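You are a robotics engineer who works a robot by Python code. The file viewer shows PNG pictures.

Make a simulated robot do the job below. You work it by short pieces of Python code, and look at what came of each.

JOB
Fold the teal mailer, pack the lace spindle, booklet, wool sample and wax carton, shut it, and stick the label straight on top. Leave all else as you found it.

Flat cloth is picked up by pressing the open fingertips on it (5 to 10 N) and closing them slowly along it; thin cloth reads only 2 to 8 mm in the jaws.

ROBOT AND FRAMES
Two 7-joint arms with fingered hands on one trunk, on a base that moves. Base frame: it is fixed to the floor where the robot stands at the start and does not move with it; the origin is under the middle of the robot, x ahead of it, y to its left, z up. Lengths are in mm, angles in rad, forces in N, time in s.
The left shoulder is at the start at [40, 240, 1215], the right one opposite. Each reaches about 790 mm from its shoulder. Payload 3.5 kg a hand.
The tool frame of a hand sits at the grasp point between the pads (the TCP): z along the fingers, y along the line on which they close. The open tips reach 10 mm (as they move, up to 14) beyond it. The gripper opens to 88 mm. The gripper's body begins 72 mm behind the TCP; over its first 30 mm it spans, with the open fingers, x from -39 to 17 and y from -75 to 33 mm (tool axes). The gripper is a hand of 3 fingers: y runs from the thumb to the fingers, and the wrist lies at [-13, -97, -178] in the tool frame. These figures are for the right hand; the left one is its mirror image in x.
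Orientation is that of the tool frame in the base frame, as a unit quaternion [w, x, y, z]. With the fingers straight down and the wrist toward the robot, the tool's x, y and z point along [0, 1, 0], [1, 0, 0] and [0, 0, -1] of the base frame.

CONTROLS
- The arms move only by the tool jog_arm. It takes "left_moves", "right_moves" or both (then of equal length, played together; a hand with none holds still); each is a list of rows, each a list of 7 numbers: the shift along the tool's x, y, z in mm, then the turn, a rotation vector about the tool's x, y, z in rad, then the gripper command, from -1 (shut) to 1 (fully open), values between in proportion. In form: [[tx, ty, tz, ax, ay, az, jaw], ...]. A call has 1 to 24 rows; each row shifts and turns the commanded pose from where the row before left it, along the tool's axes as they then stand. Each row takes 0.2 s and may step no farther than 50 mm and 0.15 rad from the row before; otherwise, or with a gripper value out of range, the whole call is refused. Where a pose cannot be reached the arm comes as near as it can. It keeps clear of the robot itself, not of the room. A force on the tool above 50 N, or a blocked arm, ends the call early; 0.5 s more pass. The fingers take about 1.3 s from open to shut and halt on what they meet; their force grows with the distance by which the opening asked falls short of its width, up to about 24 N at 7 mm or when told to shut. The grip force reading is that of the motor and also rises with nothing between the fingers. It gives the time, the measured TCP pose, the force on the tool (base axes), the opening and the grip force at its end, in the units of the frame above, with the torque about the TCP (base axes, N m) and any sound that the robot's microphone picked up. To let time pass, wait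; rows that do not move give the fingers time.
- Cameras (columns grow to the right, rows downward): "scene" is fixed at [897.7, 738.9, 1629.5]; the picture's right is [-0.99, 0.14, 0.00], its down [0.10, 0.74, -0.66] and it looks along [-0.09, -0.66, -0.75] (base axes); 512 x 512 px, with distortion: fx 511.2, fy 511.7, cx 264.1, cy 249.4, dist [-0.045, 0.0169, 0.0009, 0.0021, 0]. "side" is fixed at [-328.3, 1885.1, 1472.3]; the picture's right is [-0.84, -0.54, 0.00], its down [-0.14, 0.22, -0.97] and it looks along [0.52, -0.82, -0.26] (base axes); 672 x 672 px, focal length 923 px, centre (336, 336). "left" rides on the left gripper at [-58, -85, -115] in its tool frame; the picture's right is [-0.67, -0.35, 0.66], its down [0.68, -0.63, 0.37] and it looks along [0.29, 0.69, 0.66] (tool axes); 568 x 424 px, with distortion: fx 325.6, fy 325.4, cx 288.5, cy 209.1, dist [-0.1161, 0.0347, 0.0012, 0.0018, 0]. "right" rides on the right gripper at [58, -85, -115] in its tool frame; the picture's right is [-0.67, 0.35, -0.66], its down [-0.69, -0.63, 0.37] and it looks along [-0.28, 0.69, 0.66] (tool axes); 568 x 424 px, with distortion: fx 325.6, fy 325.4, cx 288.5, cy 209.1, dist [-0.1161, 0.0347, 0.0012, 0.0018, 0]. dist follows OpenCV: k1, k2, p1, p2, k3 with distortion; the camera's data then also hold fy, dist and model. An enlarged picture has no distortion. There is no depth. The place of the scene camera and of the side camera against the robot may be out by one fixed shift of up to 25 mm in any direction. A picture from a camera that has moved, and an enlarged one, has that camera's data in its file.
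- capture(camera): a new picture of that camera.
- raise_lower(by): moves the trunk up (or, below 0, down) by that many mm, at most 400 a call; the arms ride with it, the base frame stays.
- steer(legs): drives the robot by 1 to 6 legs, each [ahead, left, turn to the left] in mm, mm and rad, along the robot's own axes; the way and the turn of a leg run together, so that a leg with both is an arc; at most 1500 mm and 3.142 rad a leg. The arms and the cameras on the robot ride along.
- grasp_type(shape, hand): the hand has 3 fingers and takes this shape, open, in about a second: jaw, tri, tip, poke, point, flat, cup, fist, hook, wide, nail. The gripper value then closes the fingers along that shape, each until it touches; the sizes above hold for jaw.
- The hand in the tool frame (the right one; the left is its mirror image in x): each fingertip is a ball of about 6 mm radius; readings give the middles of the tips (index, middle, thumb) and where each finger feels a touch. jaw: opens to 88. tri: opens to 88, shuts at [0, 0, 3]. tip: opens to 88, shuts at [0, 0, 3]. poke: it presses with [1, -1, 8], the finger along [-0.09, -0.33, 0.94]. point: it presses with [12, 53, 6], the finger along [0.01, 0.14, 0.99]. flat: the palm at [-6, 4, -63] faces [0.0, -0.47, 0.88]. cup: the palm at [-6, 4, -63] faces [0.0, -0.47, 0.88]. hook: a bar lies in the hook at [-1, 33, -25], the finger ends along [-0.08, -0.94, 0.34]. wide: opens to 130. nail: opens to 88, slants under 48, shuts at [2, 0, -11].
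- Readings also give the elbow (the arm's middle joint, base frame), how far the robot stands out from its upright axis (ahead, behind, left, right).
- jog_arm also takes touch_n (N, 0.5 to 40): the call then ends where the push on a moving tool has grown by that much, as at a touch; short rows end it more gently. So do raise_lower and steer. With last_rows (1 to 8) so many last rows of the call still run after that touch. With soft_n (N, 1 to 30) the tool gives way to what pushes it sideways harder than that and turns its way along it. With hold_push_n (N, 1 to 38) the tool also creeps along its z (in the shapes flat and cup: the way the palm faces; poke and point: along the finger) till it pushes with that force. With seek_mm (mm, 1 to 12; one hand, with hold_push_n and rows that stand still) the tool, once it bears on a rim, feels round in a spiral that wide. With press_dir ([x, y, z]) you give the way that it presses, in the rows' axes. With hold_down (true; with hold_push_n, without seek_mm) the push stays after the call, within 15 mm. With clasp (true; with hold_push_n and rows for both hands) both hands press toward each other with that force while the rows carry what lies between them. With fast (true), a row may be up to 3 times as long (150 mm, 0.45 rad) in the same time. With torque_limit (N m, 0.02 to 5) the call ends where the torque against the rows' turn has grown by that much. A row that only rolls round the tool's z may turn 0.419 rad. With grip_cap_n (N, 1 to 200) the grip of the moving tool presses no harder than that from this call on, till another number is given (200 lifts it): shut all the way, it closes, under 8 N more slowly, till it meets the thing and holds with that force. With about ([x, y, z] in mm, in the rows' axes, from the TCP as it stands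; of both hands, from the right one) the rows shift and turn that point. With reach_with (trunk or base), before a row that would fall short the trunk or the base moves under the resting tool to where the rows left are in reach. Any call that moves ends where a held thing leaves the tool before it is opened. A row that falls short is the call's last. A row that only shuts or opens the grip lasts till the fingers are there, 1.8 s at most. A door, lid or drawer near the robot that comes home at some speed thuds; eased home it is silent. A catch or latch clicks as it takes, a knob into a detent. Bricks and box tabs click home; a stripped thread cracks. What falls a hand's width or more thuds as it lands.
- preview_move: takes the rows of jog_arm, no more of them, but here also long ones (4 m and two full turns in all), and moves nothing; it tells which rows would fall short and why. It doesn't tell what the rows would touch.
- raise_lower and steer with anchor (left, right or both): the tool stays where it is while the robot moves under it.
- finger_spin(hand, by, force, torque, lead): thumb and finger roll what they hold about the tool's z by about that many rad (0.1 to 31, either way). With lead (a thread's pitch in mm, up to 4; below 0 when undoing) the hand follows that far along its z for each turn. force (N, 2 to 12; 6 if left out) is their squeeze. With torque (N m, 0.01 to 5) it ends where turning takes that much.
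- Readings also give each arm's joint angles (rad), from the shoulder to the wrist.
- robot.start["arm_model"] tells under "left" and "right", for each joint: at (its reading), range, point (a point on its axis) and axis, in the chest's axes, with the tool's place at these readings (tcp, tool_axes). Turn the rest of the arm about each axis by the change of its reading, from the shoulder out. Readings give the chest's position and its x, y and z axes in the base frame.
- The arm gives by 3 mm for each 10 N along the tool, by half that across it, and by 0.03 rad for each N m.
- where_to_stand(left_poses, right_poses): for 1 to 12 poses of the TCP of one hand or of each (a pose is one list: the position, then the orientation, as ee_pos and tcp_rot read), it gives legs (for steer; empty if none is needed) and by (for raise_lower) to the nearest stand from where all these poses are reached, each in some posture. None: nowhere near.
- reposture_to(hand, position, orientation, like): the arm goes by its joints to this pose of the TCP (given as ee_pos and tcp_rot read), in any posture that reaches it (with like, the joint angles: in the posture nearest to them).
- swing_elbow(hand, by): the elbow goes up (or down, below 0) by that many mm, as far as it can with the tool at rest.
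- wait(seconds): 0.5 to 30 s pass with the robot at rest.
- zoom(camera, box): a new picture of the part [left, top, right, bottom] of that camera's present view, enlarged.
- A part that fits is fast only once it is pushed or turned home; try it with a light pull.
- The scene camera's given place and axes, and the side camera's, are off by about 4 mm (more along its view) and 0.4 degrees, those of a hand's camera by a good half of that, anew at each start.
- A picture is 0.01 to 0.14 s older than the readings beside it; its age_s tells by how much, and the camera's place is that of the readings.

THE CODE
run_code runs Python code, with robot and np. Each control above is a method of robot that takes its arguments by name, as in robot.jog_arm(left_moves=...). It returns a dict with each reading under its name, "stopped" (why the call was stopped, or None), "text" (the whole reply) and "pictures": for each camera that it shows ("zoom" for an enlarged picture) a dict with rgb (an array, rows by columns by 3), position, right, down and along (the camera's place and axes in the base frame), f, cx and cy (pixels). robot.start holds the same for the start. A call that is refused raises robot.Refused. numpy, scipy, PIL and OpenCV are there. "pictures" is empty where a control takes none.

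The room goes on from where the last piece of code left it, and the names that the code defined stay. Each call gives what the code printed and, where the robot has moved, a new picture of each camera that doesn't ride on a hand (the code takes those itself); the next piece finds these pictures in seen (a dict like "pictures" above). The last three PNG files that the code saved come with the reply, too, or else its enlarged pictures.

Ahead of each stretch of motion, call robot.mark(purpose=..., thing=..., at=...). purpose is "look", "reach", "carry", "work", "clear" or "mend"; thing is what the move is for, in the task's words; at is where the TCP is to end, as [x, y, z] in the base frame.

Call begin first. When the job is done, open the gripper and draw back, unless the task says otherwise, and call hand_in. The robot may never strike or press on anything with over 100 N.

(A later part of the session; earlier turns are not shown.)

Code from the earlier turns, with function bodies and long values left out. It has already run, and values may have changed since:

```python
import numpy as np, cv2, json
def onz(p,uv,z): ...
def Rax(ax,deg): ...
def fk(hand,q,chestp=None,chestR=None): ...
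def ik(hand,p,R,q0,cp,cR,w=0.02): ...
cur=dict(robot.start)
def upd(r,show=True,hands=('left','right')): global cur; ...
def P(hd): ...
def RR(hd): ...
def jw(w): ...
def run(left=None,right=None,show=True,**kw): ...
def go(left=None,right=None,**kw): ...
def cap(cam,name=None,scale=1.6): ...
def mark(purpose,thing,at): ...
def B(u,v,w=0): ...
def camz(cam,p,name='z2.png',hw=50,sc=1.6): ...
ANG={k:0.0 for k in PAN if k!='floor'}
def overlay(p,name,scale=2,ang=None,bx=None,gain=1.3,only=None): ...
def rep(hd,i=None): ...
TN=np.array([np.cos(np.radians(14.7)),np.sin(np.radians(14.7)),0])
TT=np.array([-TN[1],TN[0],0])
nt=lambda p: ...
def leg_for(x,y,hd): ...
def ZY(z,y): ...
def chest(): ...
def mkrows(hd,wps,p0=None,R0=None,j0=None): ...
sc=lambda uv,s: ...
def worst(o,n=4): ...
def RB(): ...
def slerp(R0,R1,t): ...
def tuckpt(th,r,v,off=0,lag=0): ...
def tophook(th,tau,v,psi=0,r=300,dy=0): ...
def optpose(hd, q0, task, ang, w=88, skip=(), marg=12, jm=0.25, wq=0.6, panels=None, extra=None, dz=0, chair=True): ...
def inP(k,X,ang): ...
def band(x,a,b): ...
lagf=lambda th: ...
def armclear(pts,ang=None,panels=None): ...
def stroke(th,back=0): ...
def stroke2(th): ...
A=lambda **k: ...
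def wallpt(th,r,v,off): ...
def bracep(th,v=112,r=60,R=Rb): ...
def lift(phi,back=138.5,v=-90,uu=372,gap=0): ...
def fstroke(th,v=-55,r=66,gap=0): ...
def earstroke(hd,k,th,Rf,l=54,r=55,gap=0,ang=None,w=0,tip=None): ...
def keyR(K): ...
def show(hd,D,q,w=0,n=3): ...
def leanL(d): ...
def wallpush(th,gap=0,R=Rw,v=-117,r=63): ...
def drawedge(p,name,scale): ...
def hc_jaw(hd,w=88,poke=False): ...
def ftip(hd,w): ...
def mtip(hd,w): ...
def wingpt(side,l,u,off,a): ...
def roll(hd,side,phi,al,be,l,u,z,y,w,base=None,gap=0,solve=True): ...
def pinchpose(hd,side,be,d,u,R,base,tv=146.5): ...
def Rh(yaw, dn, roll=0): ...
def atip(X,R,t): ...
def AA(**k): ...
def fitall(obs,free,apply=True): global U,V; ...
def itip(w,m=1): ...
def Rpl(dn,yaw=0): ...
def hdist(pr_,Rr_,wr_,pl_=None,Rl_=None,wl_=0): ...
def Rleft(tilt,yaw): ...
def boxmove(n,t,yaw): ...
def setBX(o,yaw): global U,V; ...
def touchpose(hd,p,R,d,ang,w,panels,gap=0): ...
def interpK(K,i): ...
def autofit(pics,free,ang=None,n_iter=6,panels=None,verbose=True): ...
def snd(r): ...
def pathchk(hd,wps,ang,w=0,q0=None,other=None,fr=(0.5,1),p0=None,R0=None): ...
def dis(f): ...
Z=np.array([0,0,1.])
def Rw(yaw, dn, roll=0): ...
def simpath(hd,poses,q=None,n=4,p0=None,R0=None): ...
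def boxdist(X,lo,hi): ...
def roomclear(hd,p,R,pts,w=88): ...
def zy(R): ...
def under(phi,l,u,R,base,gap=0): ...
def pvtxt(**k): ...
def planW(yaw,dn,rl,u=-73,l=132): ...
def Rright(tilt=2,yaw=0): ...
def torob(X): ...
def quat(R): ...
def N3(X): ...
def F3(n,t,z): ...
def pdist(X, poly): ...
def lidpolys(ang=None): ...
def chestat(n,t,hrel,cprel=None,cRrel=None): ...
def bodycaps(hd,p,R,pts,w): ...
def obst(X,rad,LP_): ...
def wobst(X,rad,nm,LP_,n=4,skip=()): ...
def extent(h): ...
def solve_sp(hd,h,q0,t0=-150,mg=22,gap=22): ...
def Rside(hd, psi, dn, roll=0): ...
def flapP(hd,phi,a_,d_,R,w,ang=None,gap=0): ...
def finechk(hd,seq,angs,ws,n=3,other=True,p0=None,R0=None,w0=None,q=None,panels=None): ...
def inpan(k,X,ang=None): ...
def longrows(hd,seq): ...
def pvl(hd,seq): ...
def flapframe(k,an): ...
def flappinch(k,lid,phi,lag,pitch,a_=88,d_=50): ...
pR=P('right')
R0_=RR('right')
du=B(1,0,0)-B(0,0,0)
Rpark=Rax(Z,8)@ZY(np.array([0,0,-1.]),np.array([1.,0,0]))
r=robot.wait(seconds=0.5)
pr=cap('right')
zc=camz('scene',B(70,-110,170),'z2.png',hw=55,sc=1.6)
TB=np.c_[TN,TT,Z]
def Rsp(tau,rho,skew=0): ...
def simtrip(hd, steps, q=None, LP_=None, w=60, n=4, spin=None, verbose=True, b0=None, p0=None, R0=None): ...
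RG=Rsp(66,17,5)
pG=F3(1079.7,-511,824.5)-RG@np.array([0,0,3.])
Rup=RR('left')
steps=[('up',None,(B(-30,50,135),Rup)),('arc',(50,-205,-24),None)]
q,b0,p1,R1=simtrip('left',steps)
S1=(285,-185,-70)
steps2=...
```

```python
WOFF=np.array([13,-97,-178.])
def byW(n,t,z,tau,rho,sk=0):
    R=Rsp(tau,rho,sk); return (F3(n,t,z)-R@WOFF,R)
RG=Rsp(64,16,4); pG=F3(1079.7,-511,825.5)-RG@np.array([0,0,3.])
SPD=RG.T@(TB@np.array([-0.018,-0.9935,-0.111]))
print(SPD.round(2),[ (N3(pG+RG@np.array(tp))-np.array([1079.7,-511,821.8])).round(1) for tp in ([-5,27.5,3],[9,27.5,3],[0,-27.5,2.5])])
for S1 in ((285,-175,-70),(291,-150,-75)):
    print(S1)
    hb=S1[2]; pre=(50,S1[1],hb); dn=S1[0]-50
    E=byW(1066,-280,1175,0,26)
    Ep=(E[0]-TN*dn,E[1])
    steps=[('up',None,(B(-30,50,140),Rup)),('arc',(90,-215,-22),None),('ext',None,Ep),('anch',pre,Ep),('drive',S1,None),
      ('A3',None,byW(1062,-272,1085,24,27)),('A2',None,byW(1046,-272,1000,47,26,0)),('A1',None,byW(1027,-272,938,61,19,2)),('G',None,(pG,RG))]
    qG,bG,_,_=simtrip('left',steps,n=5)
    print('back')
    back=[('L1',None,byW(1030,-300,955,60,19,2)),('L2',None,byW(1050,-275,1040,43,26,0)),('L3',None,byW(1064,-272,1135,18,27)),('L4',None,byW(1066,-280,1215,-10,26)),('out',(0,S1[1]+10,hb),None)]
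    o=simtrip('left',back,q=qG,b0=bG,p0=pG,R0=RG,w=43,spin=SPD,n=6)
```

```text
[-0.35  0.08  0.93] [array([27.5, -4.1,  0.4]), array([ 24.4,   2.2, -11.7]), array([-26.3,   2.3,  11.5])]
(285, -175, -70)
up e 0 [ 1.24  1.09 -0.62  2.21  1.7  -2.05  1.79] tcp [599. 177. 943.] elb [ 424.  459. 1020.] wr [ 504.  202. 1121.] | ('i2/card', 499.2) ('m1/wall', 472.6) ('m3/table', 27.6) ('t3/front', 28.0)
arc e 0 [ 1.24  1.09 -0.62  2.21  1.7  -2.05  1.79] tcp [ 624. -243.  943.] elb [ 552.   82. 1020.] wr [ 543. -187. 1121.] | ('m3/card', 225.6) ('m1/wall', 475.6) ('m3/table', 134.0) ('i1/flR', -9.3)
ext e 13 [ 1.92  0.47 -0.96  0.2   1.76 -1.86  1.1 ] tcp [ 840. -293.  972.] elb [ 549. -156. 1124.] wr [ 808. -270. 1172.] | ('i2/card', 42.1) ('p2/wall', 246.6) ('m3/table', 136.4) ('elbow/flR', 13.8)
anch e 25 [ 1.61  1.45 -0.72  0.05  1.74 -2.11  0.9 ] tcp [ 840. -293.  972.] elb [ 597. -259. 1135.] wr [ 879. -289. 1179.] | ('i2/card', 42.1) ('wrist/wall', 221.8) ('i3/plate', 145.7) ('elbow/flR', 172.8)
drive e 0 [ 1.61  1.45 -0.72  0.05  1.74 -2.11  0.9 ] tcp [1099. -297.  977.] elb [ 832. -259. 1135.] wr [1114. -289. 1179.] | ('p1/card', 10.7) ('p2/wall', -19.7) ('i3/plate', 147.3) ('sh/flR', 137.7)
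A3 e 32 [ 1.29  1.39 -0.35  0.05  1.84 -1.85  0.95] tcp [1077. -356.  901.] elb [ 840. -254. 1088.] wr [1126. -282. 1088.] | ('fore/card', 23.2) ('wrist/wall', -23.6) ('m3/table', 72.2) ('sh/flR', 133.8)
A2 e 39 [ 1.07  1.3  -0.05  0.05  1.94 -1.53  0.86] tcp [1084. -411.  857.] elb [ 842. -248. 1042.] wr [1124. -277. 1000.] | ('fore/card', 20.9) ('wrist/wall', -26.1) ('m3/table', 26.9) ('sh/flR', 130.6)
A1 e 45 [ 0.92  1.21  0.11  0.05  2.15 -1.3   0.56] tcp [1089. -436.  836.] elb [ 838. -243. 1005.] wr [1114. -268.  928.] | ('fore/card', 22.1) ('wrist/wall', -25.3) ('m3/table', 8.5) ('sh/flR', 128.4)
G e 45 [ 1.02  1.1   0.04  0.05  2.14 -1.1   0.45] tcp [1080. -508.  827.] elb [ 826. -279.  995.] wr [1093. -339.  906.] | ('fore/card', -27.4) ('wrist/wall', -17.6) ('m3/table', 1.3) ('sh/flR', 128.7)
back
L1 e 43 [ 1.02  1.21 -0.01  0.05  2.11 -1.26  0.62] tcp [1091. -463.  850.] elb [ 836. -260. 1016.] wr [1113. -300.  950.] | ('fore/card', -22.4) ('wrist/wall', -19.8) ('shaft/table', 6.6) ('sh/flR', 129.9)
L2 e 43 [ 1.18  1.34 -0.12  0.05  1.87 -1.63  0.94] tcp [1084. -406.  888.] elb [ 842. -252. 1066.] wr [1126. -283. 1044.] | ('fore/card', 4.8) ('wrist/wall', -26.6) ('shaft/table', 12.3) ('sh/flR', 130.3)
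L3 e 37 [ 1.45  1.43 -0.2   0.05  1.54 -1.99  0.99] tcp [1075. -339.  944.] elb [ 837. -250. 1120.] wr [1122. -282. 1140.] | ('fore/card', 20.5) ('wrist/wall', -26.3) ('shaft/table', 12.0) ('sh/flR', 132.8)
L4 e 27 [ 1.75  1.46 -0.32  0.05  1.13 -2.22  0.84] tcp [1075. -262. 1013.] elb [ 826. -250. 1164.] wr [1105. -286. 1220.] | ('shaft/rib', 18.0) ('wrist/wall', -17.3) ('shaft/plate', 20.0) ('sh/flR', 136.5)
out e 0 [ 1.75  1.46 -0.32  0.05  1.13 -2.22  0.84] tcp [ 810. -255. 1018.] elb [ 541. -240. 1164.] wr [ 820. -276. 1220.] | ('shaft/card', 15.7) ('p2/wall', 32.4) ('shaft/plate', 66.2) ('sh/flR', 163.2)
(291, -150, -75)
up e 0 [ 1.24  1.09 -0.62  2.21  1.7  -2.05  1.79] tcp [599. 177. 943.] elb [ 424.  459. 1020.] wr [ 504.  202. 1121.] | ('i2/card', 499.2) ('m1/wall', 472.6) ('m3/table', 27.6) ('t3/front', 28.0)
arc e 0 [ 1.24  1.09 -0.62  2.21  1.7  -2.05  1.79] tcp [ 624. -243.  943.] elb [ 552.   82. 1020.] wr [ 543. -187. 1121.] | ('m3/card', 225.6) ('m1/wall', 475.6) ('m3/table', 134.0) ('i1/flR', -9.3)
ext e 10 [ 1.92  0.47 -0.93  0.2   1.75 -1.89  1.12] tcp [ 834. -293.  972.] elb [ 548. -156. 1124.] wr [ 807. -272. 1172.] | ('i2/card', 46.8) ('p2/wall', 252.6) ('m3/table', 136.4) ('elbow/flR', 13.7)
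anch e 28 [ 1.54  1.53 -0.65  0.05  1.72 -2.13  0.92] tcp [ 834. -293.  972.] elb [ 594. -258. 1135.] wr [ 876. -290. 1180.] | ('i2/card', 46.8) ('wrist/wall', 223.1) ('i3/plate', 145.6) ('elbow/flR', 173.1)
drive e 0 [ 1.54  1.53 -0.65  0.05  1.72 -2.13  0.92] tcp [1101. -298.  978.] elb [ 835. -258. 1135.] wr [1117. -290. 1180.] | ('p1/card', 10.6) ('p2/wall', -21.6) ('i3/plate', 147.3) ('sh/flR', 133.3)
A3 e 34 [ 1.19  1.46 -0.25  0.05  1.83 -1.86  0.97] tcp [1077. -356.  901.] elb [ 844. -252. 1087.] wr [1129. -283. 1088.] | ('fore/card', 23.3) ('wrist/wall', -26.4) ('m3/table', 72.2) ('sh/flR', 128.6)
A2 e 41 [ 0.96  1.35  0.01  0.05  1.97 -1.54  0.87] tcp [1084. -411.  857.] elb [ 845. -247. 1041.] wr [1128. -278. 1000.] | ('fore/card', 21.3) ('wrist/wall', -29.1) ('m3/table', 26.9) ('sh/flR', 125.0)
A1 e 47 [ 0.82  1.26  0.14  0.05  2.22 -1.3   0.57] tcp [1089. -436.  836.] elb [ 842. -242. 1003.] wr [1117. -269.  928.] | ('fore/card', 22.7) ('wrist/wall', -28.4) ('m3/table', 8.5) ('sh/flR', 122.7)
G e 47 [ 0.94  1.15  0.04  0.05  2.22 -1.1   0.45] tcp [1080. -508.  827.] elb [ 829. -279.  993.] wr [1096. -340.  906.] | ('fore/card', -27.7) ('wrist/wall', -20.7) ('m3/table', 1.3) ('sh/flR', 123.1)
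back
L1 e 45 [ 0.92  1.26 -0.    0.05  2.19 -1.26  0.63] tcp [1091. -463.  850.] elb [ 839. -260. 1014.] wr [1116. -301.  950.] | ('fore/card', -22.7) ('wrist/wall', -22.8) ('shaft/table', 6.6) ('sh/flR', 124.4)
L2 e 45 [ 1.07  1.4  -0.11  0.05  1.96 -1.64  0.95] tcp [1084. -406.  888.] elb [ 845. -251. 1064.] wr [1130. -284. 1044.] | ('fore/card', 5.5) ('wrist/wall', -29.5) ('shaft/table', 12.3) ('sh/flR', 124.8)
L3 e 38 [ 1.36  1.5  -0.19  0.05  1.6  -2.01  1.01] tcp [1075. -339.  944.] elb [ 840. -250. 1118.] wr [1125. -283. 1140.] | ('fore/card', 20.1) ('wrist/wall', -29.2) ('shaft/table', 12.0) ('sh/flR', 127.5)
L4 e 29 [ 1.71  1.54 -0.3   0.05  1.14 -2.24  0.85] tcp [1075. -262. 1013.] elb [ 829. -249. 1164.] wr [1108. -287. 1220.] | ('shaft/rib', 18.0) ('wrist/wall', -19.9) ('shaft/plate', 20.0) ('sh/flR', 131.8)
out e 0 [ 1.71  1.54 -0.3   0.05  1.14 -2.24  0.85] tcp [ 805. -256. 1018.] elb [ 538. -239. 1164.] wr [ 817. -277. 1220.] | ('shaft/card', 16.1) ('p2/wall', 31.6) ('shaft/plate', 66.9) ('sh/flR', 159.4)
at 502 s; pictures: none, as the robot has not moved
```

```python
S1=(286,-172,-70)
pre=(-25,S1[1],S1[2]); dn=S1[0]-pre[0]
E=byW(1062,-278,1170,0,26); Ep=(E[0]-TN*dn,E[1])
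steps=[('up',None,(B(-48,45,140),Rup)),('arc',(60,-190,-24),None),('ext',None,Ep),('anch',pre,Ep),('drive',S1,None),
  ('A3',None,byW(1058,-272,1085,24,27)),('A2',None,byW(1044,-272,1000,47,26,0)),('A1',None,byW(1027,-272,938,61,19,2)),('G',None,(pG,RG))]
qG,bG,_,_=simtrip('left',steps,n=5)
print('back')
back=[('L1',None,byW(1030,-300,955,60,19,2)),('L2',None,byW(1048,-275,1040,43,26,0)),('L3',None,byW(1060,-268,1135,18,27)),('L4',None,byW(1060,-272,1225,-10,24)),('out',(0,S1[1]+10,S1[2]),None)]
o=simtrip('left',back,q=qG,b0=bG,p0=pG,R0=RG,w=43,spin=SPD,n=6)
```

```text
up e 0 [ 1.25  1.12 -0.64  2.28  1.73 -2.07  1.86] tcp [581. 174. 943.] elb [ 422.  463. 1025.] wr [ 486.  200. 1121.] | ('i2/card', 500.0) ('m1/wall', 476.3) ('m3/table', 27.6) ('t3/front', 17.4)
arc e 0 [ 1.25  1.12 -0.64  2.28  1.73 -2.07  1.86] tcp [ 574. -232.  943.] elb [ 532.   95. 1025.] wr [ 495. -174. 1121.] | ('m3/card', 269.1) ('m1/wall', 512.2) ('m3/table', 134.0) ('i2/flR', -0.5)
ext e 0 [ 1.76  0.61 -0.8   0.69  1.83 -2.18  1.55] tcp [ 760. -291.  968.] elb [ 543.  -96. 1091.] wr [ 751. -278. 1170.] | ('i2/card', 105.9) ('p2/wall', 326.6) ('m3/table', 135.4) ('elbow/flR', 38.0)
anch e 0 [ 0.9   1.96 -0.87  1.05  2.38 -1.72  1.22] tcp [ 760. -291.  968.] elb [ 514. -116. 1157.] wr [ 751. -278. 1170.] | ('i2/card', 105.9) ('p2/wall', 326.6) ('m3/table', 142.5) ('elbow/flR', 62.0)
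drive e 0 [ 0.9   1.96 -0.87  1.05  2.38 -1.72  1.22] tcp [1071. -291.  968.] elb [ 825. -116. 1157.] wr [1062. -278. 1170.] | ('i2/card', 16.3) ('p1/wall', 15.6) ('i3/plate', 140.6) ('elbow/tuck', 62.8)
A3 e 0 [ 0.78  1.95 -1.03  1.17  2.56 -1.08  1.14] tcp [1073. -356.  901.] elb [ 827. -114. 1149.] wr [1058. -272. 1085.] | ('wrist/card', 38.5) ('p1/wall', 14.4) ('m3/table', 72.2) ('upper/tuck', 69.5)
A2 e 0 [ 0.68  1.87 -1.1   1.25  2.84 -0.52  0.87] tcp [1082. -411.  857.] elb [ 835. -119. 1124.] wr [1044. -272. 1000.] | ('wrist/card', 39.1) ('i1/wall', 12.5) ('m3/table', 26.9) ('upper/tuck', 69.2)
A1 e 0 [ 0.07  1.67 -0.37  1.26  2.83 -0.22  0.59] tcp [1089. -436.  836.] elb [ 838.  -97. 1065.] wr [1027. -272.  938.] | ('fore/card', 45.3) ('i1/wall', 8.4) ('m3/table', 8.5) ('upper/lid', 54.7)
G e 0 [ 0.54  1.57 -0.77  1.2   2.65 -0.11  0.67] tcp [1080. -508.  827.] elb [ 847. -142. 1040.] wr [1017. -338.  918.] | ('fore/card', 6.7) ('i1/wall', 10.1) ('m3/table', 1.3) ('upper/lid', 60.1)
back
L1 e 0 [ 0.4   1.71 -0.7   1.24  2.77 -0.23  0.71] tcp [1091. -463.  850.] elb [ 843. -121. 1078.] wr [1030. -300.  955.] | ('fore/card', 9.7) ('i1/wall', 9.5) ('shaft/table', 6.6) ('upper/lid', 73.6)
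L2 e 0 [ 0.45  1.92 -0.8   1.23  2.72 -0.67  1.03] tcp [1082. -406.  888.] elb [ 831. -115. 1138.] wr [1048. -275. 1040.] | ('fore/card', 28.6) ('i1/wall', 10.4) ('shaft/table', 12.3) ('upper/tuck', 67.6)
L3 e 0 [ 0.49  2.01 -0.69  1.11  2.61 -1.29  1.16] tcp [1071. -335.  944.] elb [ 820. -114. 1167.] wr [1060. -268. 1135.] | ('shaft/rib', 28.3) ('p1/wall', 12.7) ('shaft/table', 12.0) ('upper/tuck', 67.6)
L4 e 0 [ 0.63  1.94 -0.38  0.94  2.3  -2.07  1.24] tcp [1076. -254. 1023.] elb [ 825. -121. 1158.] wr [1060. -272. 1225.] | ('shaft/rib', 15.3) ('p2/wall', 11.8) ('shaft/plate', 20.6) ('upper/tuck', 70.9)
out e 0 [ 0.63  1.94 -0.38  0.94  2.3  -2.07  1.24] tcp [ 790. -244. 1023.] elb [ 539. -111. 1158.] wr [ 774. -262. 1225.] | ('shaft/card', 25.0) ('p2/wall', 59.5) ('shaft/table', 64.0) ('elbow/tuck', 60.7)
at 502 s; pictures: none, as the robot has not moved
```

```python
def relp(a,l,z):
    x,y,h=cur['robot x, y, heading']; return np.array([x,y,0])+Rax(Z,np.degrees(h))@np.array([a,l,z])
x,y,h=cur['robot x, y, heading']
Rpark=Rax(Z,np.degrees(h))@Rax(np.array([0,1.,0]),12)@ZY(np.array([0,0,-1.]),np.array([1.,0,0]))
pPark=relp(400,-325,930)
pr_=[(B(-70,-190,145),slerp(RR('right'),Rpark,0.55)),(pPark,Rpark)]
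qR=finechk('right',pr_,[dict(ANG)]*2,[42,42])
cp,cR=chest(); _,_,ptsR=fk('right',qR,cp,cR); print('right elbow rel',torob(ptsR[3]),'wrist',torob(ptsR[5]))
pvl('right',pr_)
legsB=[(10,-30,-36),(-25,-172,-70)]
def ride(hd,q,bs,w=42):
    x,y,h=cur['robot x, y, heading']; b0=np.r_[nt(np.array([x,y,0]))[:2],np.degrees(h)-14.7]
    for b1 in bs:
        m=1e9; mt=1e9
        for s in np.linspace(0,1,12):
            bb=b0+(np.array(b1)-b0)*s; cp,cR=chestat(*bb); p,R,pts=fk(hd,q,cp,cR); X,rad,nm=bodycaps(hd,p,R,pts,w)
            m=min(m,(X@TT-rad+800).min()); mt=min(mt,min(boxdist(x_,(495,-590,800),(620,-470,882))-r_ for x_,r_ in zip(X,rad)))
        print(hd,b1,'right wall',round(m),'dispenser',round(mt)); b0=np.array(b1,float)
ride('right',qR,legsB+[S1])
UPL=(B(-55,50,142),Rup)
steps=[('up0',None,(B(-2,60,95),Rup)),('up',None,UPL),('l1',legsB[0],None),('l2',legsB[1],None),('ext',None,Ep),('drive',S1,None),
  ('A3',None,byW(1054,-272,1085,24,25)),('A2',None,byW(1038,-272,1000,47,24,0)),('A1',None,byW(1020,-272,938,61,17,2)),('G',None,(pG,RG))]
qG,bG,_,_=simtrip('left',steps,n=6,w=56)
```

```text
[ -70. -190.  145.] e 0.0 [ 1.4   0.86 -0.78  2.39  1.77 -2.32  2.56] [('i2/flR', 31.6), ('i3/flR', 32.6), ('i1/flR', 37.3)] [('wrist/sR', 123.6)] [('t3/cam', 102.6)]
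[ -92. -456.  127.] e 0.0 [ 0.48  1.23  0.26  2.35  2.17 -2.35  1.65] [('i3/sR', 137.0), ('i3/tR', 137.0), ('i3/efR', 141.6)] [('wrist/flR', 210.2)] [('cam/cam', 237.0)]
right elbow rel [ 176. -512.  967.] wrist [ 342. -338. 1124.]
every row is in reach
right (10, -30, -36) right wall 194 dispenser 101
right (-25, -172, -70) right wall 86 dispenser 315
right (286, -172, -70) right wall 86 dispenser 367
up0 e 0 [ 1.11  1.02 -0.61  2.11  1.5  -1.94  1.62] tcp [628. 183. 898.] elb [418. 453. 980.] wr [ 534.  208. 1076.] | ('i1/card', 497.9) ('m1/wall', 467.4) ('m3/table', 15.7) ('wrist/front', 29.8)
up e 0 [ 1.24  1.14 -0.62  2.3   1.75 -2.07  1.86] tcp [574. 180. 945.] elb [ 416.  469. 1028.] wr [ 480.  206. 1123.] | ('i2/card', 512.2) ('m1/wall', 480.9) ('m3/table', 96.8) ('t3/front', 36.6)
l1 e 0 [ 1.24  1.14 -0.62  2.3   1.75 -2.07  1.86] tcp [ 502. -170.  945.] elb [ 530.  159. 1028.] wr [ 437.  -96. 1123.] | ('m2/card', 349.9) ('m1/wall', 525.4) ('m3/table', 136.0) ('m1/flR', 20.3)
l2 e 0 [ 1.24  1.14 -0.62  2.3   1.75 -2.07  1.86] tcp [ 305. -563.  945.] elb [ 511. -306. 1028.] wr [ 292. -466. 1123.] | ('elbow/card', 336.4) ('elbow/wall', 553.2) ('m3/table', 136.0) ('elbow/flR', 41.1)
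ext e 0 [ 0.37  1.56  0.4   1.02  2.   -2.33  1.53] tcp [ 760. -291.  968.] elb [ 533. -125. 1062.] wr [ 751. -278. 1170.] | ('i1/card', 107.3) ('p1/wall', 326.6) ('m3/table', 137.8) ('elbow/flR', 87.8)
drive e 0 [ 0.37  1.56  0.4   1.02  2.   -2.33  1.53] tcp [1071. -291.  968.] elb [ 844. -125. 1062.] wr [1062. -278. 1170.] | ('p1/card', 18.0) ('p1/wall', 15.6) ('i3/plate', 141.4) ('elbow/lid', 54.2)
A3 e 0 [ 0.29  1.28  0.6   1.18  1.73 -1.94  1.57] tcp [1075. -356.  901.] elb [ 834. -119.  982.] wr [1054. -272. 1085.] | ('wrist/card', 36.1) ('p1/wall', 14.2) ('m3/table', 74.8) ('upper/flR', 69.3)
A2 e 0 [ 0.3   1.02  0.7   1.27  1.49 -1.54  1.54] tcp [1081. -411.  858.] elb [ 808. -128.  908.] wr [1038. -272. 1000.] | ('wrist/card', 35.9) ('p1/wall', 14.6) ('m3/table', 30.1) ('upper/flR', 69.5)
A1 e 0 [ 0.31  0.82  0.77  1.32  1.34 -1.22  1.34] tcp [1085. -436.  838.] elb [ 777. -140.  862.] wr [1020. -272.  938.] | ('wrist/card', 43.2) ('i1/wall', 13.0) ('elbow/table', 6.0) ('upper/lid', 75.9)
G e 0 [ 0.48  0.77  0.67  1.2   1.23 -1.09  1.27] tcp [1080. -508.  827.] elb [ 777. -191.  860.] wr [1017. -338.  918.] | ('fore/card', -5.3) ('i1/wall', 13.7) ('m3/table', 1.9) ('upper/sR', 83.2)
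at 502 s; pictures: scene, side
```

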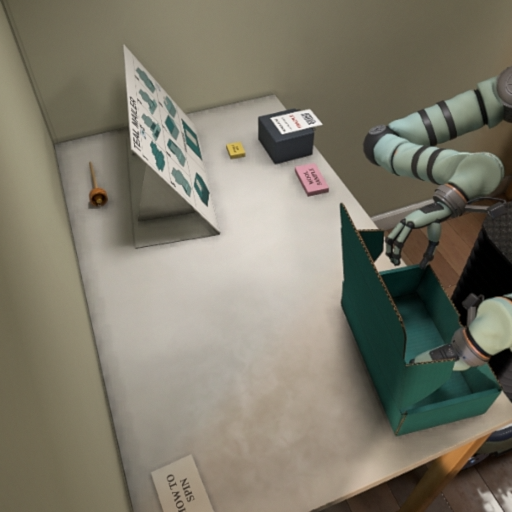

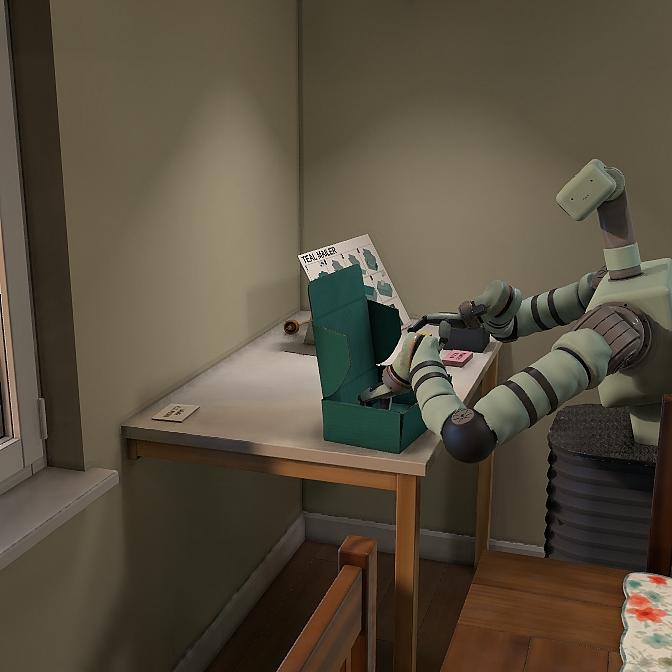

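```python
pL=P('left')
mark('clear','teal mailer',UPL[0])
rl=mkrows('left',[(pL+Z*12,Rup,-1,-1),(B(-2,60,95),Rup,jw(10),35),(UPL[0],Rup,jw(56),25)],p0=pL-Z*9)
rr=mkrows('right',[(pr_[0][0],pr_[0][1],jw(60),35),(pPark,Rpark,jw(75),45)])
r=run(left=rl,right=rr)
rep('left'); print(cur['left_elbow'],cur['right_elbow'],cur['stands out'])
def legs_to(bs):
    x,y,h=cur['robot x, y, heading']; out=[]
    for n_,t_,hr in bs:
        X=F3(n_,t_,0); h1=np.radians(hr+14.7); dth=h1-h
        d=Rax(Z,-np.degrees(h+dth/2))@(X-np.array([x,y,0])); k=1 if abs(dth)<1e-3 else (dth/2)/np.sin(dth/2)
        out.append([float(d[0]*k),float(d[1]*k),float(dth)]); x,y,h=X[0],X[1],h1
    return out
print(legs_to(legsB), leg_for(*F3(*legsB[0][:2],0)[:2],np.radians(legsB[0][2]+14.7)))
o=simtrip('left',[('l1',legsB[0],None),('l2',legsB[1],None)],n=10,w=56)
ride('right',np.array(cur['right_joint angles']),legsB+[S1],w=75)
```

```text
t 504.6 stopped: None
 left pos [509.8, 321.8, 942.8] F [0.4, -0.7, 0.5] T [0.01, -0.02, -0.01] w 56.6 g 0.0
 right pos [533.2, -188.4, 931.6] F [0.0, 0.3, -0.1] T [-0.01, -0.03, -0.01] w 73.9 g 0.0
  left joints allow a turn about the tool's z of: [2.094, -0.698]
  right joints allow a turn about the tool's z of: [0.873, -1.396]
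  stops so far: 1, the hardest at 52 N
left tips(tool) [[-5.5, 34.4, 3.8], [8.4, 33.9, 2.5], [0.4, -33.7, 2.9]] in box frame [array([-20.7,  46.4, 135.4]), array([-21.1,  60.3, 136.7]), array([-88.7,  52.7, 136.7])]
[281.7, 564.3, 1032.6] [352.2, -426.1, 981.6] [541.0, 257.0, 528.0, 600.0]
[[-54.62357667993678, -79.02223819470296, -0.5807551306747922], [93.71165241263469, -115.09122379663057, -0.593411945678072]] [-54.62357667993678, -79.02223819470298, -0.5807551306747922]
l1 e 0 [ 1.25  1.16 -0.62  2.33  1.78 -2.08  1.89] tcp [ 498. -165.  951.] elb [ 530.  162. 1035.] wr [ 432.  -91. 1128.] | ('m2/card', 357.8) ('m1/wall', 531.4) ('m3/table', 141.5) ('m1/flR', 27.6)
l2 e 0 [ 1.25  1.16 -0.62  2.33  1.78 -2.08  1.89] tcp [ 304. -556.  951.] elb [ 513. -303. 1035.] wr [ 290. -459. 1128.] | ('elbow/card', 337.9) ('elbow/wall', 551.9) ('m3/table', 141.5) ('elbow/flR', 41.5)
right (10, -30, -36) right wall 191 dispenser 101
right (-25, -172, -70) right wall 86 dispenser 315
right (286, -172, -70) right wall 86 dispenser 372
at 505 s; pictures: scene, side
```

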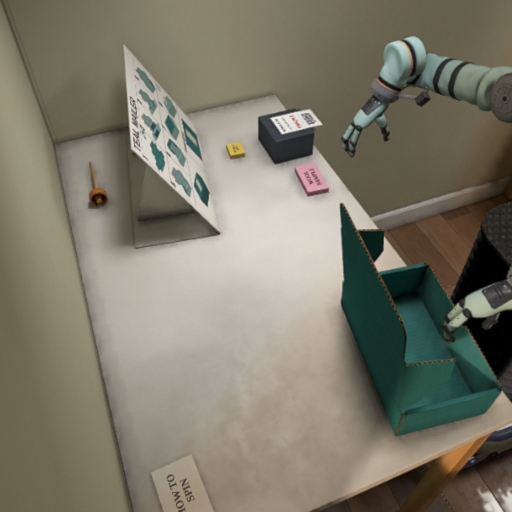

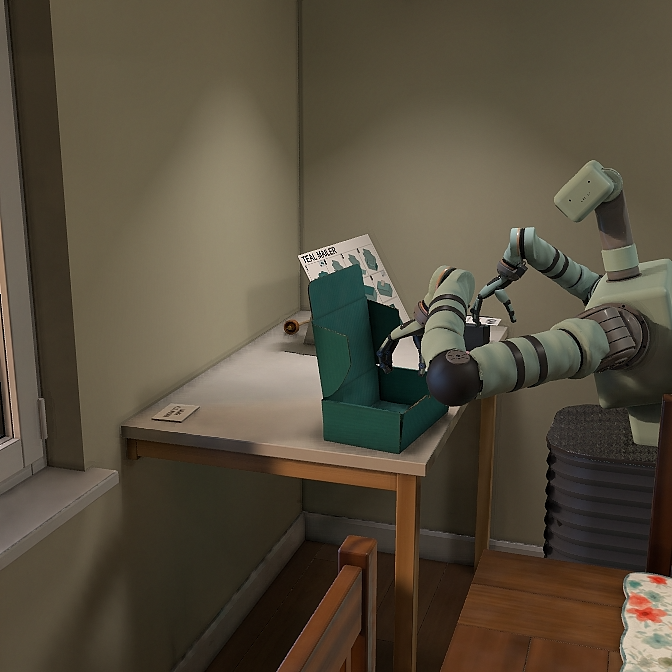

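```python
mark('reach','lace spindle',pG)
r=robot.steer(legs=legs_to(legsB)); upd(r)
print(r['stopped']); x,y,h=cur['robot x, y, heading']; print(N3([x,y,0]),np.degrees(h)-14.7, cur['stands out'], N3(P('left')), cur['left_joint angles'])
cp,cR=chest(); cp_rel=Rax(Z,-np.degrees(h))@(cp-np.array([x,y,0])); cR_rel=Rax(Z,-np.degrees(h))@cR; print(cp_rel)
pl=cap('left','l.png',1.6)
```

```text
t 508.6 stopped: None
 left pos [434.0, -466.3, 942.7] F [-0.6, -0.1, 0.3] T [-0.01, 0.02, -0.01] w 56.6 g 0.0
 right pos [-25.6, -685.1, 930.3] F [0.3, 0.9, 0.9] T [-0.01, 0.02, 0.0] w 73.9 g 0.1
  stops so far: 1, the hardest at 52 N
None
[ -25.5 -170.5    0. ] -69.87583567109827 [542.0, 254.0, 527.0, 601.0] [ 301.5 -561.2  942.7] [1.257, 1.162, -0.62, 2.325, 1.778, -2.077, 1.89]
[  47.1    -0.24 1059.8 ]
at 509 s; pictures: scene, side, l.png
```

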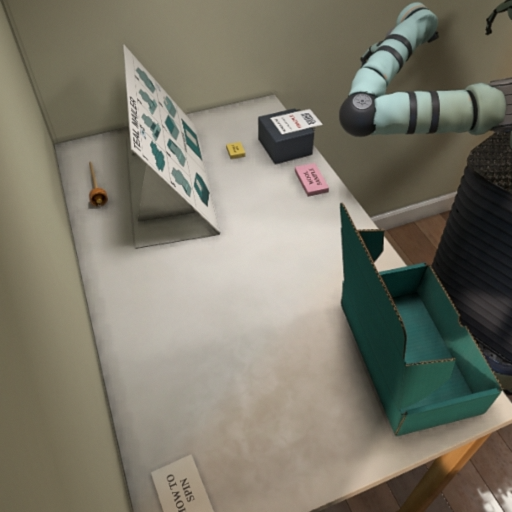

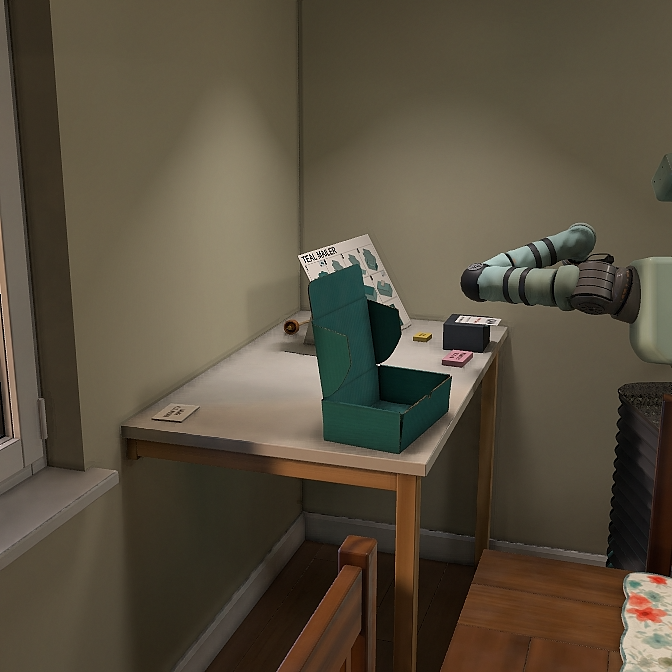

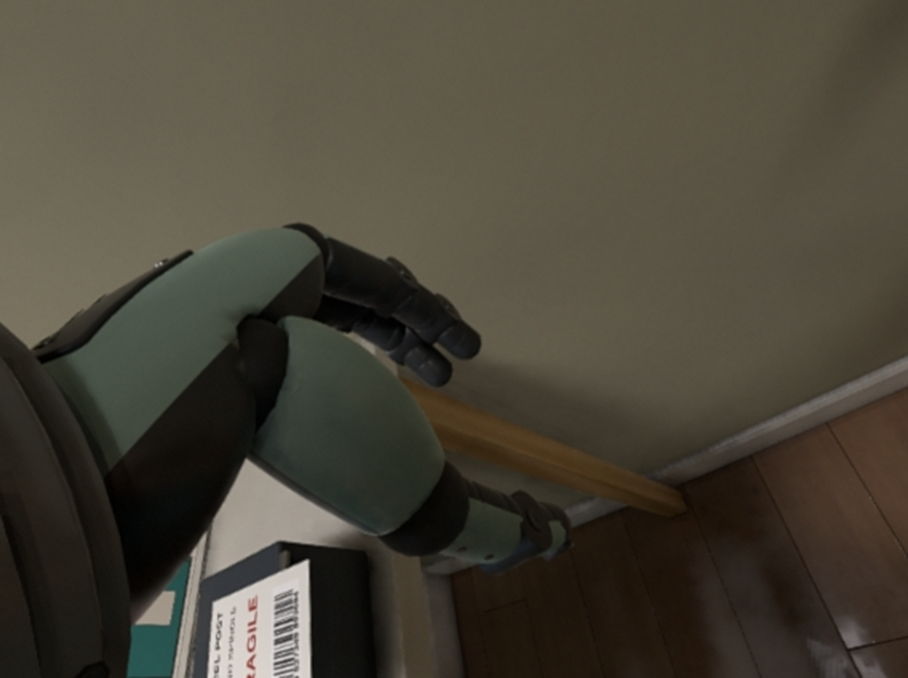

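```python
PLlab=pl
S1=(286,-171,-69.9); dn=286+25.5
Ep=(E[0]-TN*dn-TN*4+TT*6,E[1])
midE=(F3(575,-470,975),slerp(RR('left'),Ep[1],0.5))
o=simtrip('left',[('m',None,midE),('ext',None,Ep),('drive',S1,None)],n=5,w=56)
t=pvl('left',[midE,Ep])
if 'every row' in t:
    r=go(left=[(midE[0],midE[1],jw(56),45),(Ep[0],Ep[1],jw(56),45)])
    print(cur['left_joint angles'],N3(cur['left_elbow']),N3(P('left')))
    lane=[('A3',None,byW(1054,-272,1085,24,25)),('A2',None,byW(1038,-272,1000,47,24,0)),('A1',None,byW(1020,-272,938,61,17,2)),('G',None,(pG,RG))]
    o=simtrip('left',[('drive',S1,None)]+lane,n=6,w=56)
    pl=cap('left','l.png',1.6)
```

```text
m e 0 [ 0.56  1.74 -0.04  1.79  2.03 -1.75  1.48] tcp [ 575. -470.  975.] elb [ 527. -136. 1108.] wr [ 549. -415. 1169.] | ('m2/card', 245.5) ('p2/wall', 520.4) ('m3/table', 147.6) ('elbow/flR', 136.5)
ext e 0 [ 0.18  1.66  0.4   1.03  2.1  -2.16  1.46] tcp [ 756. -285.  968.] elb [ 525. -110. 1084.] wr [ 746. -272. 1170.] | ('i1/card', 112.2) ('p1/wall', 331.1) ('m3/table', 143.4) ('elbow/flR', 102.1)
drive e 0 [ 0.18  1.66  0.4   1.03  2.1  -2.16  1.46] tcp [1067. -286.  968.] elb [ 837. -111. 1084.] wr [1058. -273. 1170.] | ('cam/card', 21.9) ('p2/wall', 19.7) ('i3/plate', 141.8) ('elbow/tuck', 41.2)
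every row is in reach
t 512.4 stopped: None
 left pos [804.1, -81.1, 966.9] F [0.0, -0.5, 0.4] T [-0.02, -0.02, 0.03] w 56.6 g 0.1
 right pos [-24.1, -684.0, 930.4] F [-0.6, 0.6, -0.1] T [0.01, 0.02, 0.01] w 73.9 g 0.1
  left joints allow a turn about the tool's z of: [1.222, -0.873]
  stops so far: 1, the hardest at 52 N
[0.038, 1.719, 0.445, 1.025, 2.157, -2.082, 1.419] [ 522.1 -105.6 1097.5] [ 757.2 -282.5  966.9]
drive e 0 [ 0.04  1.72  0.44  1.02  2.16 -2.08  1.42] tcp [1066. -282.  973.] elb [ 833. -105. 1100.] wr [1057. -269. 1175.] | ('cam/card', 25.8) ('p1/wall', 20.7) ('i3/plate', 147.8) ('elbow/tuck', 33.0)
A3 e 0 [ 0.11  1.47  0.45  1.15  1.91 -1.66  1.5 ] tcp [1075. -356.  901.] elb [ 834.  -97. 1027.] wr [1054. -272. 1085.] | ('cam/card', 36.0) ('p1/wall', 14.5) ('m3/table', 74.8) ('upper/lid', 53.2)
A2 e 0 [ 0.13  1.21  0.51  1.25  1.67 -1.27  1.53] tcp [1081. -411.  858.] elb [818. -94. 953.] wr [1038. -272. 1000.] | ('wrist/card', 35.9) ('p1/wall', 14.6) ('m3/table', 30.1) ('upper/flR', 50.6)
A1 e 0 [ 0.16  1.01  0.56  1.3   1.48 -0.96  1.38] tcp [1085. -436.  838.] elb [ 794. -100.  899.] wr [1020. -272.  938.] | ('wrist/card', 43.2) ('i1/wall', 13.0) ('m3/table', 12.6) ('upper/flR', 50.9)
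G e 0 [ 0.37  0.95  0.43  1.18  1.38 -0.88  1.34] tcp [1080. -508.  827.] elb [ 797. -156.  888.] wr [1017. -338.  918.] | ('fore/card', 6.2) ('i1/wall', 13.7) ('m3/table', 1.9) ('upper/lid', 60.6)
at 512 s; pictures: scene, side, l.png
```

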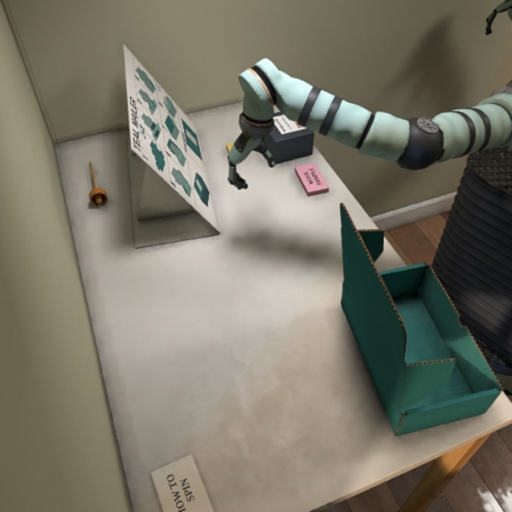

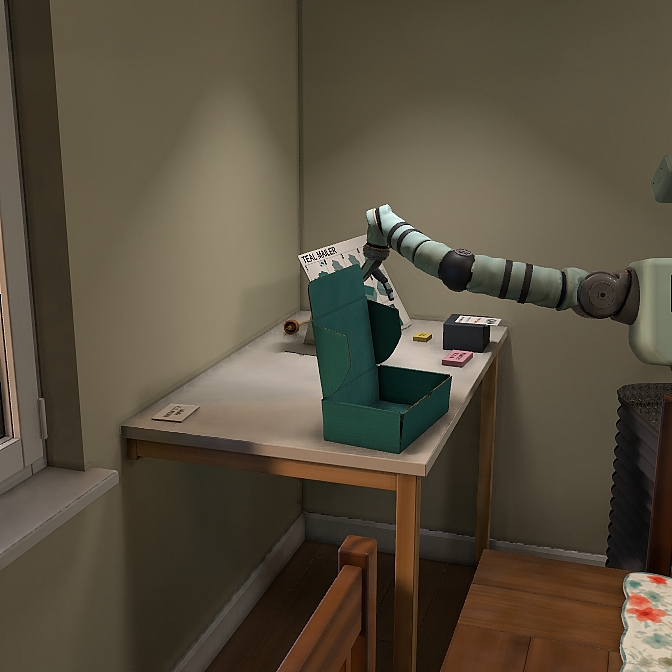

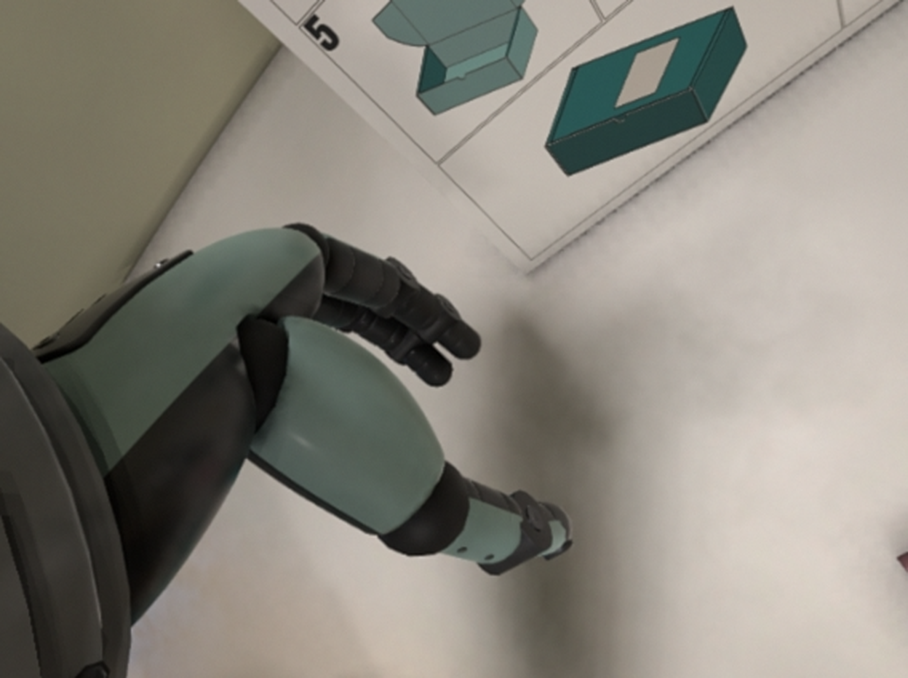

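```python
cc=N3(onz(pl,sc((527,274),1.6),803)); print('card corner',cc)
if abs(cc[1]+302)<8 and abs(cc[0]-843)<12:
    r=robot.steer(legs=legs_to([S1])); upd(r)
    x,y,h=cur['robot x, y, heading']; print(r['stopped'],N3([x,y,0]),np.degrees(h)-14.7, N3(P('left')),N3(cur['left_elbow']))
    cp,cR=chest(); cp_rel=Rax(Z,-np.degrees(h))@(cp-np.array([x,y,0])); cR_rel=Rax(Z,-np.degrees(h))@cR
    pl=cap('left','l.png',1.6)
    camz('scene',F3(1040,-330,1000),'z2.png',hw=75,sc=1.6)
```

```text
card corner [ 841.3 -300.4  803. ]
t 515.1 stopped: None
 left pos [1107.4, -2.3, 967.0] F [-0.1, 0.2, -0.3] T [0.01, 0.02, 0.01] w 56.6 g 0.0
 right pos [281.1, -605.8, 932.3] F [-0.2, -0.3, -0.1] T [0.0, -0.03, 0.0] w 73.9 g 0.0
  stops so far: 1, the hardest at 52 N
None [ 289.5 -170.5    0. ] -70.1050187891506 [1070.6 -283.2  967. ] [ 837.7 -101.9 1096.4]
at 515 s; pictures: scene, side, l.png, z2.png
```

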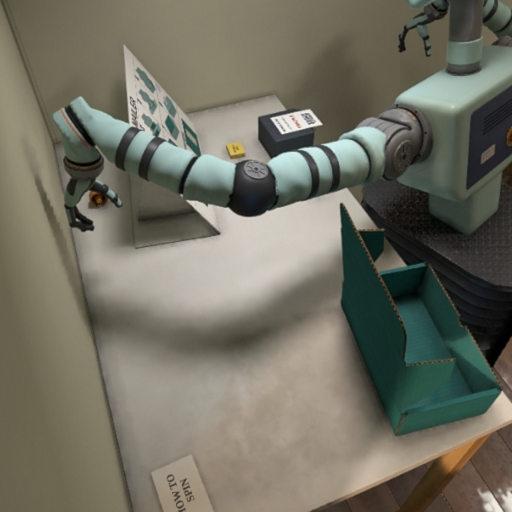

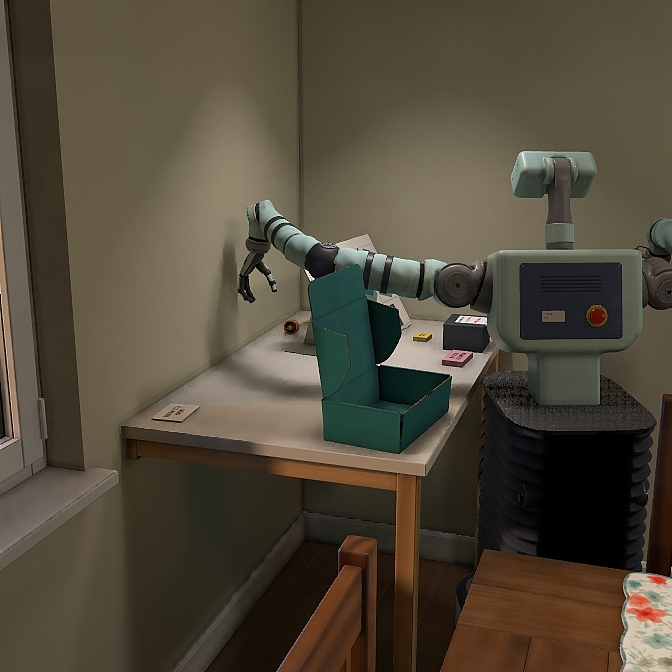

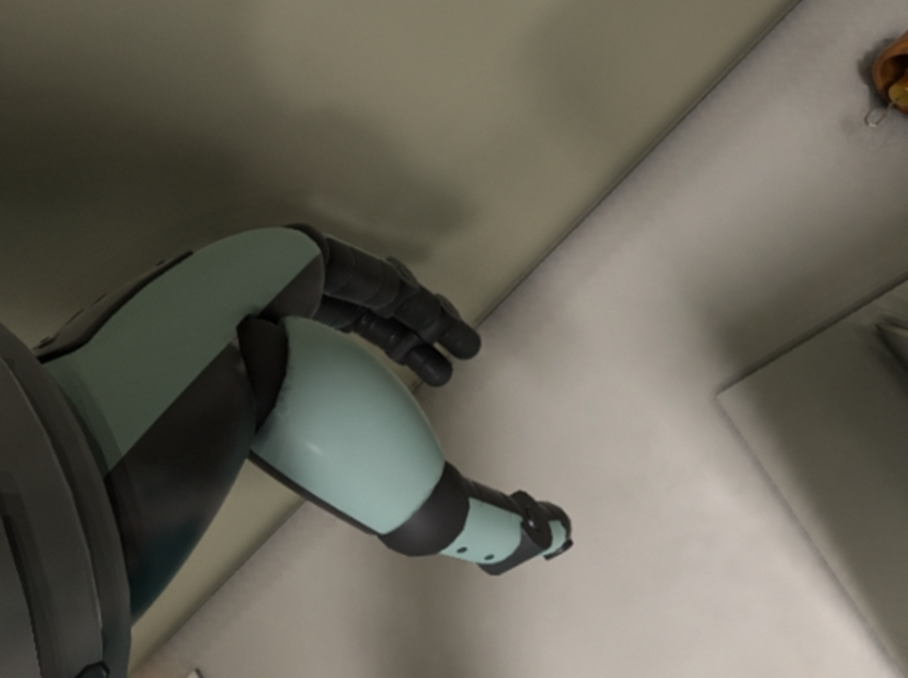

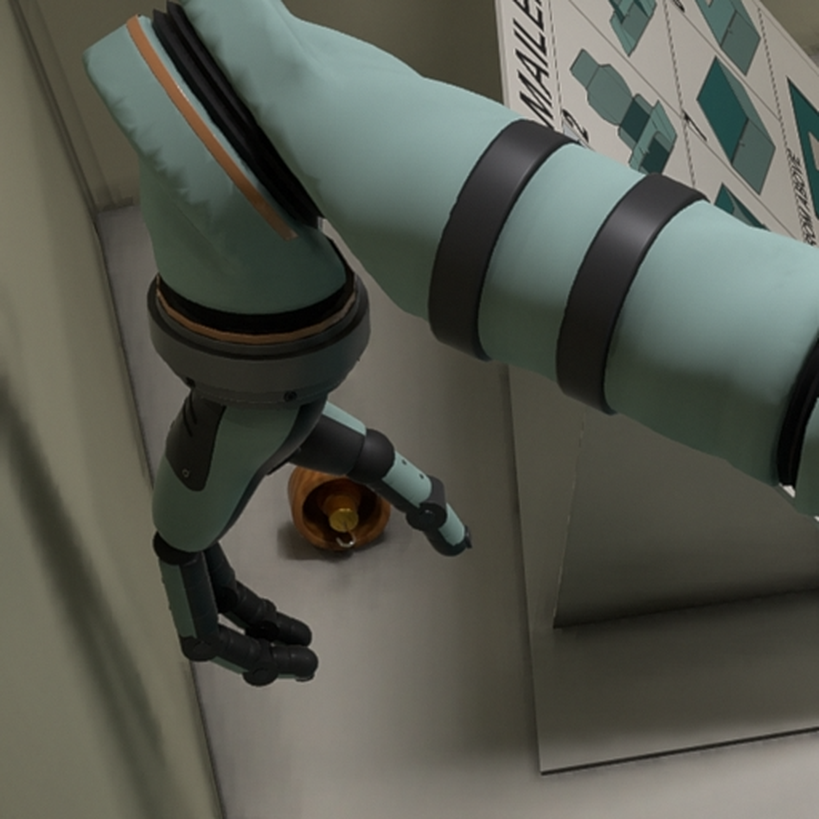

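```python
print('wall',[N3(onz(pl,sc(s,1.6),800.5)) for s in [(480,324),(795,5),(140,668)]],'plate',N3(onz(pl,sc((717,395),1.6),803.5)),'hook',N3(onz(pl,sc((870,123),1.6),824.5)))
lane=[('A3',None,byW(1050,-272,1085,24,24)),('A2',None,byW(1034,-272,1000,47,23,1)),('A1',None,byW(1016,-274,940,61,17,3)),('G',None,(pG,RG))]
o=simtrip('left',lane,n=6,w=56)
t=pvl('left',[s[2] for s in lane])
if 'every row' in t:
    r=go(left=[(s[2][0],s[2][1],jw(56),25) for s in lane[:2]])
    print(cur['left_joint angles'],N3(cur['left_elbow']),N3(P('left')))
    x,y,h=cur['robot x, y, heading']; cp,cR=chest(); cp_rel=Rax(Z,-np.degrees(h))@(cp-np.array([x,y,0])); cR_rel=Rax(Z,-np.degrees(h))@cR
    o=simtrip('left',lane[2:],n=6,w=56)
    pl=cap('left','l.png',1.6)
    camz('scene',F3(1040,-380,900),'z2.png',hw=75,sc=1.6)
```

```text
wall [array([1154.2, -257.3,  800.5]), array([1154.4, -511.9,  800.5]), array([1155.4,  243.4,  800.5])] plate [1029.3 -333.   803.5] hook [1077.5 -473.5  824.5]
A3 e 0 [ 0.07  1.46  0.51  1.2   1.89 -1.67  1.53] tcp [1075. -356.  902.] elb [ 837.  -91. 1022.] wr [1050. -272. 1085.] | ('wrist/card', 33.3) ('p1/wall', 15.5) ('m3/table', 75.6) ('upper/lid', 50.5)
A2 e 0 [ 0.11  1.19  0.55  1.31  1.65 -1.29  1.54] tcp [1077. -412.  859.] elb [819. -90. 945.] wr [1034. -272. 1000.] | ('wrist/card', 33.2) ('p1/wall', 16.8) ('m3/table', 31.4) ('upper/flR', 48.7)
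A1 e 0 [ 0.15  0.99  0.58  1.36  1.47 -1.    1.41] tcp [1078. -440.  840.] elb [795. -98. 891.] wr [1016. -274.  940.] | ('wrist/card', 40.1) ('i1/wall', 18.5) ('m3/table', 14.6) ('upper/flR', 49.9)
G e 0 [ 0.37  0.94  0.45  1.22  1.35 -0.91  1.37] tcp [1080. -508.  827.] elb [ 799. -155.  880.] wr [1017. -338.  918.] | ('fore/card', 7.5) ('i1/wall', 17.5) ('m3/table', 1.9) ('upper/lid', 60.4)
every row is in reach
t 517.7 stopped: None
 left pos [1147.8, -123.6, 859.0] F [0.2, -0.5, -0.9] T [0.0, -0.01, 0.01] w 56.6 g 0.1
 right pos [281.2, -605.9, 932.2] F [0.1, -0.2, -0.3] T [-0.01, 0.02, 0.01] w 73.9 g 0.0
  left joints allow a turn about the tool's z of: [1.571, -1.222]
  stops so far: 1, the hardest at 52 N
[0.108, 1.199, 0.553, 1.299, 1.665, -1.29, 1.532] [816.8 -87.9 946.4] [1078.9 -410.8  859. ]
A1 e 0 [ 0.15  0.99  0.58  1.36  1.47 -1.    1.42] tcp [1078. -440.  840.] elb [796. -97. 892.] wr [1016. -274.  940.] | ('wrist/card', 42.3) ('i1/wall', 17.1) ('m3/table', 14.6) ('upper/flR', 49.9)
G e 0 [ 0.37  0.94  0.45  1.22  1.35 -0.9   1.38] tcp [1080. -508.  827.] elb [ 799. -154.  881.] wr [1017. -338.  918.] | ('fore/card', 7.7) ('i1/wall', 17.5) ('m3/table', 1.9) ('upper/lid', 60.0)
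at 518 s; pictures: scene, side, l.png, z2.png
```

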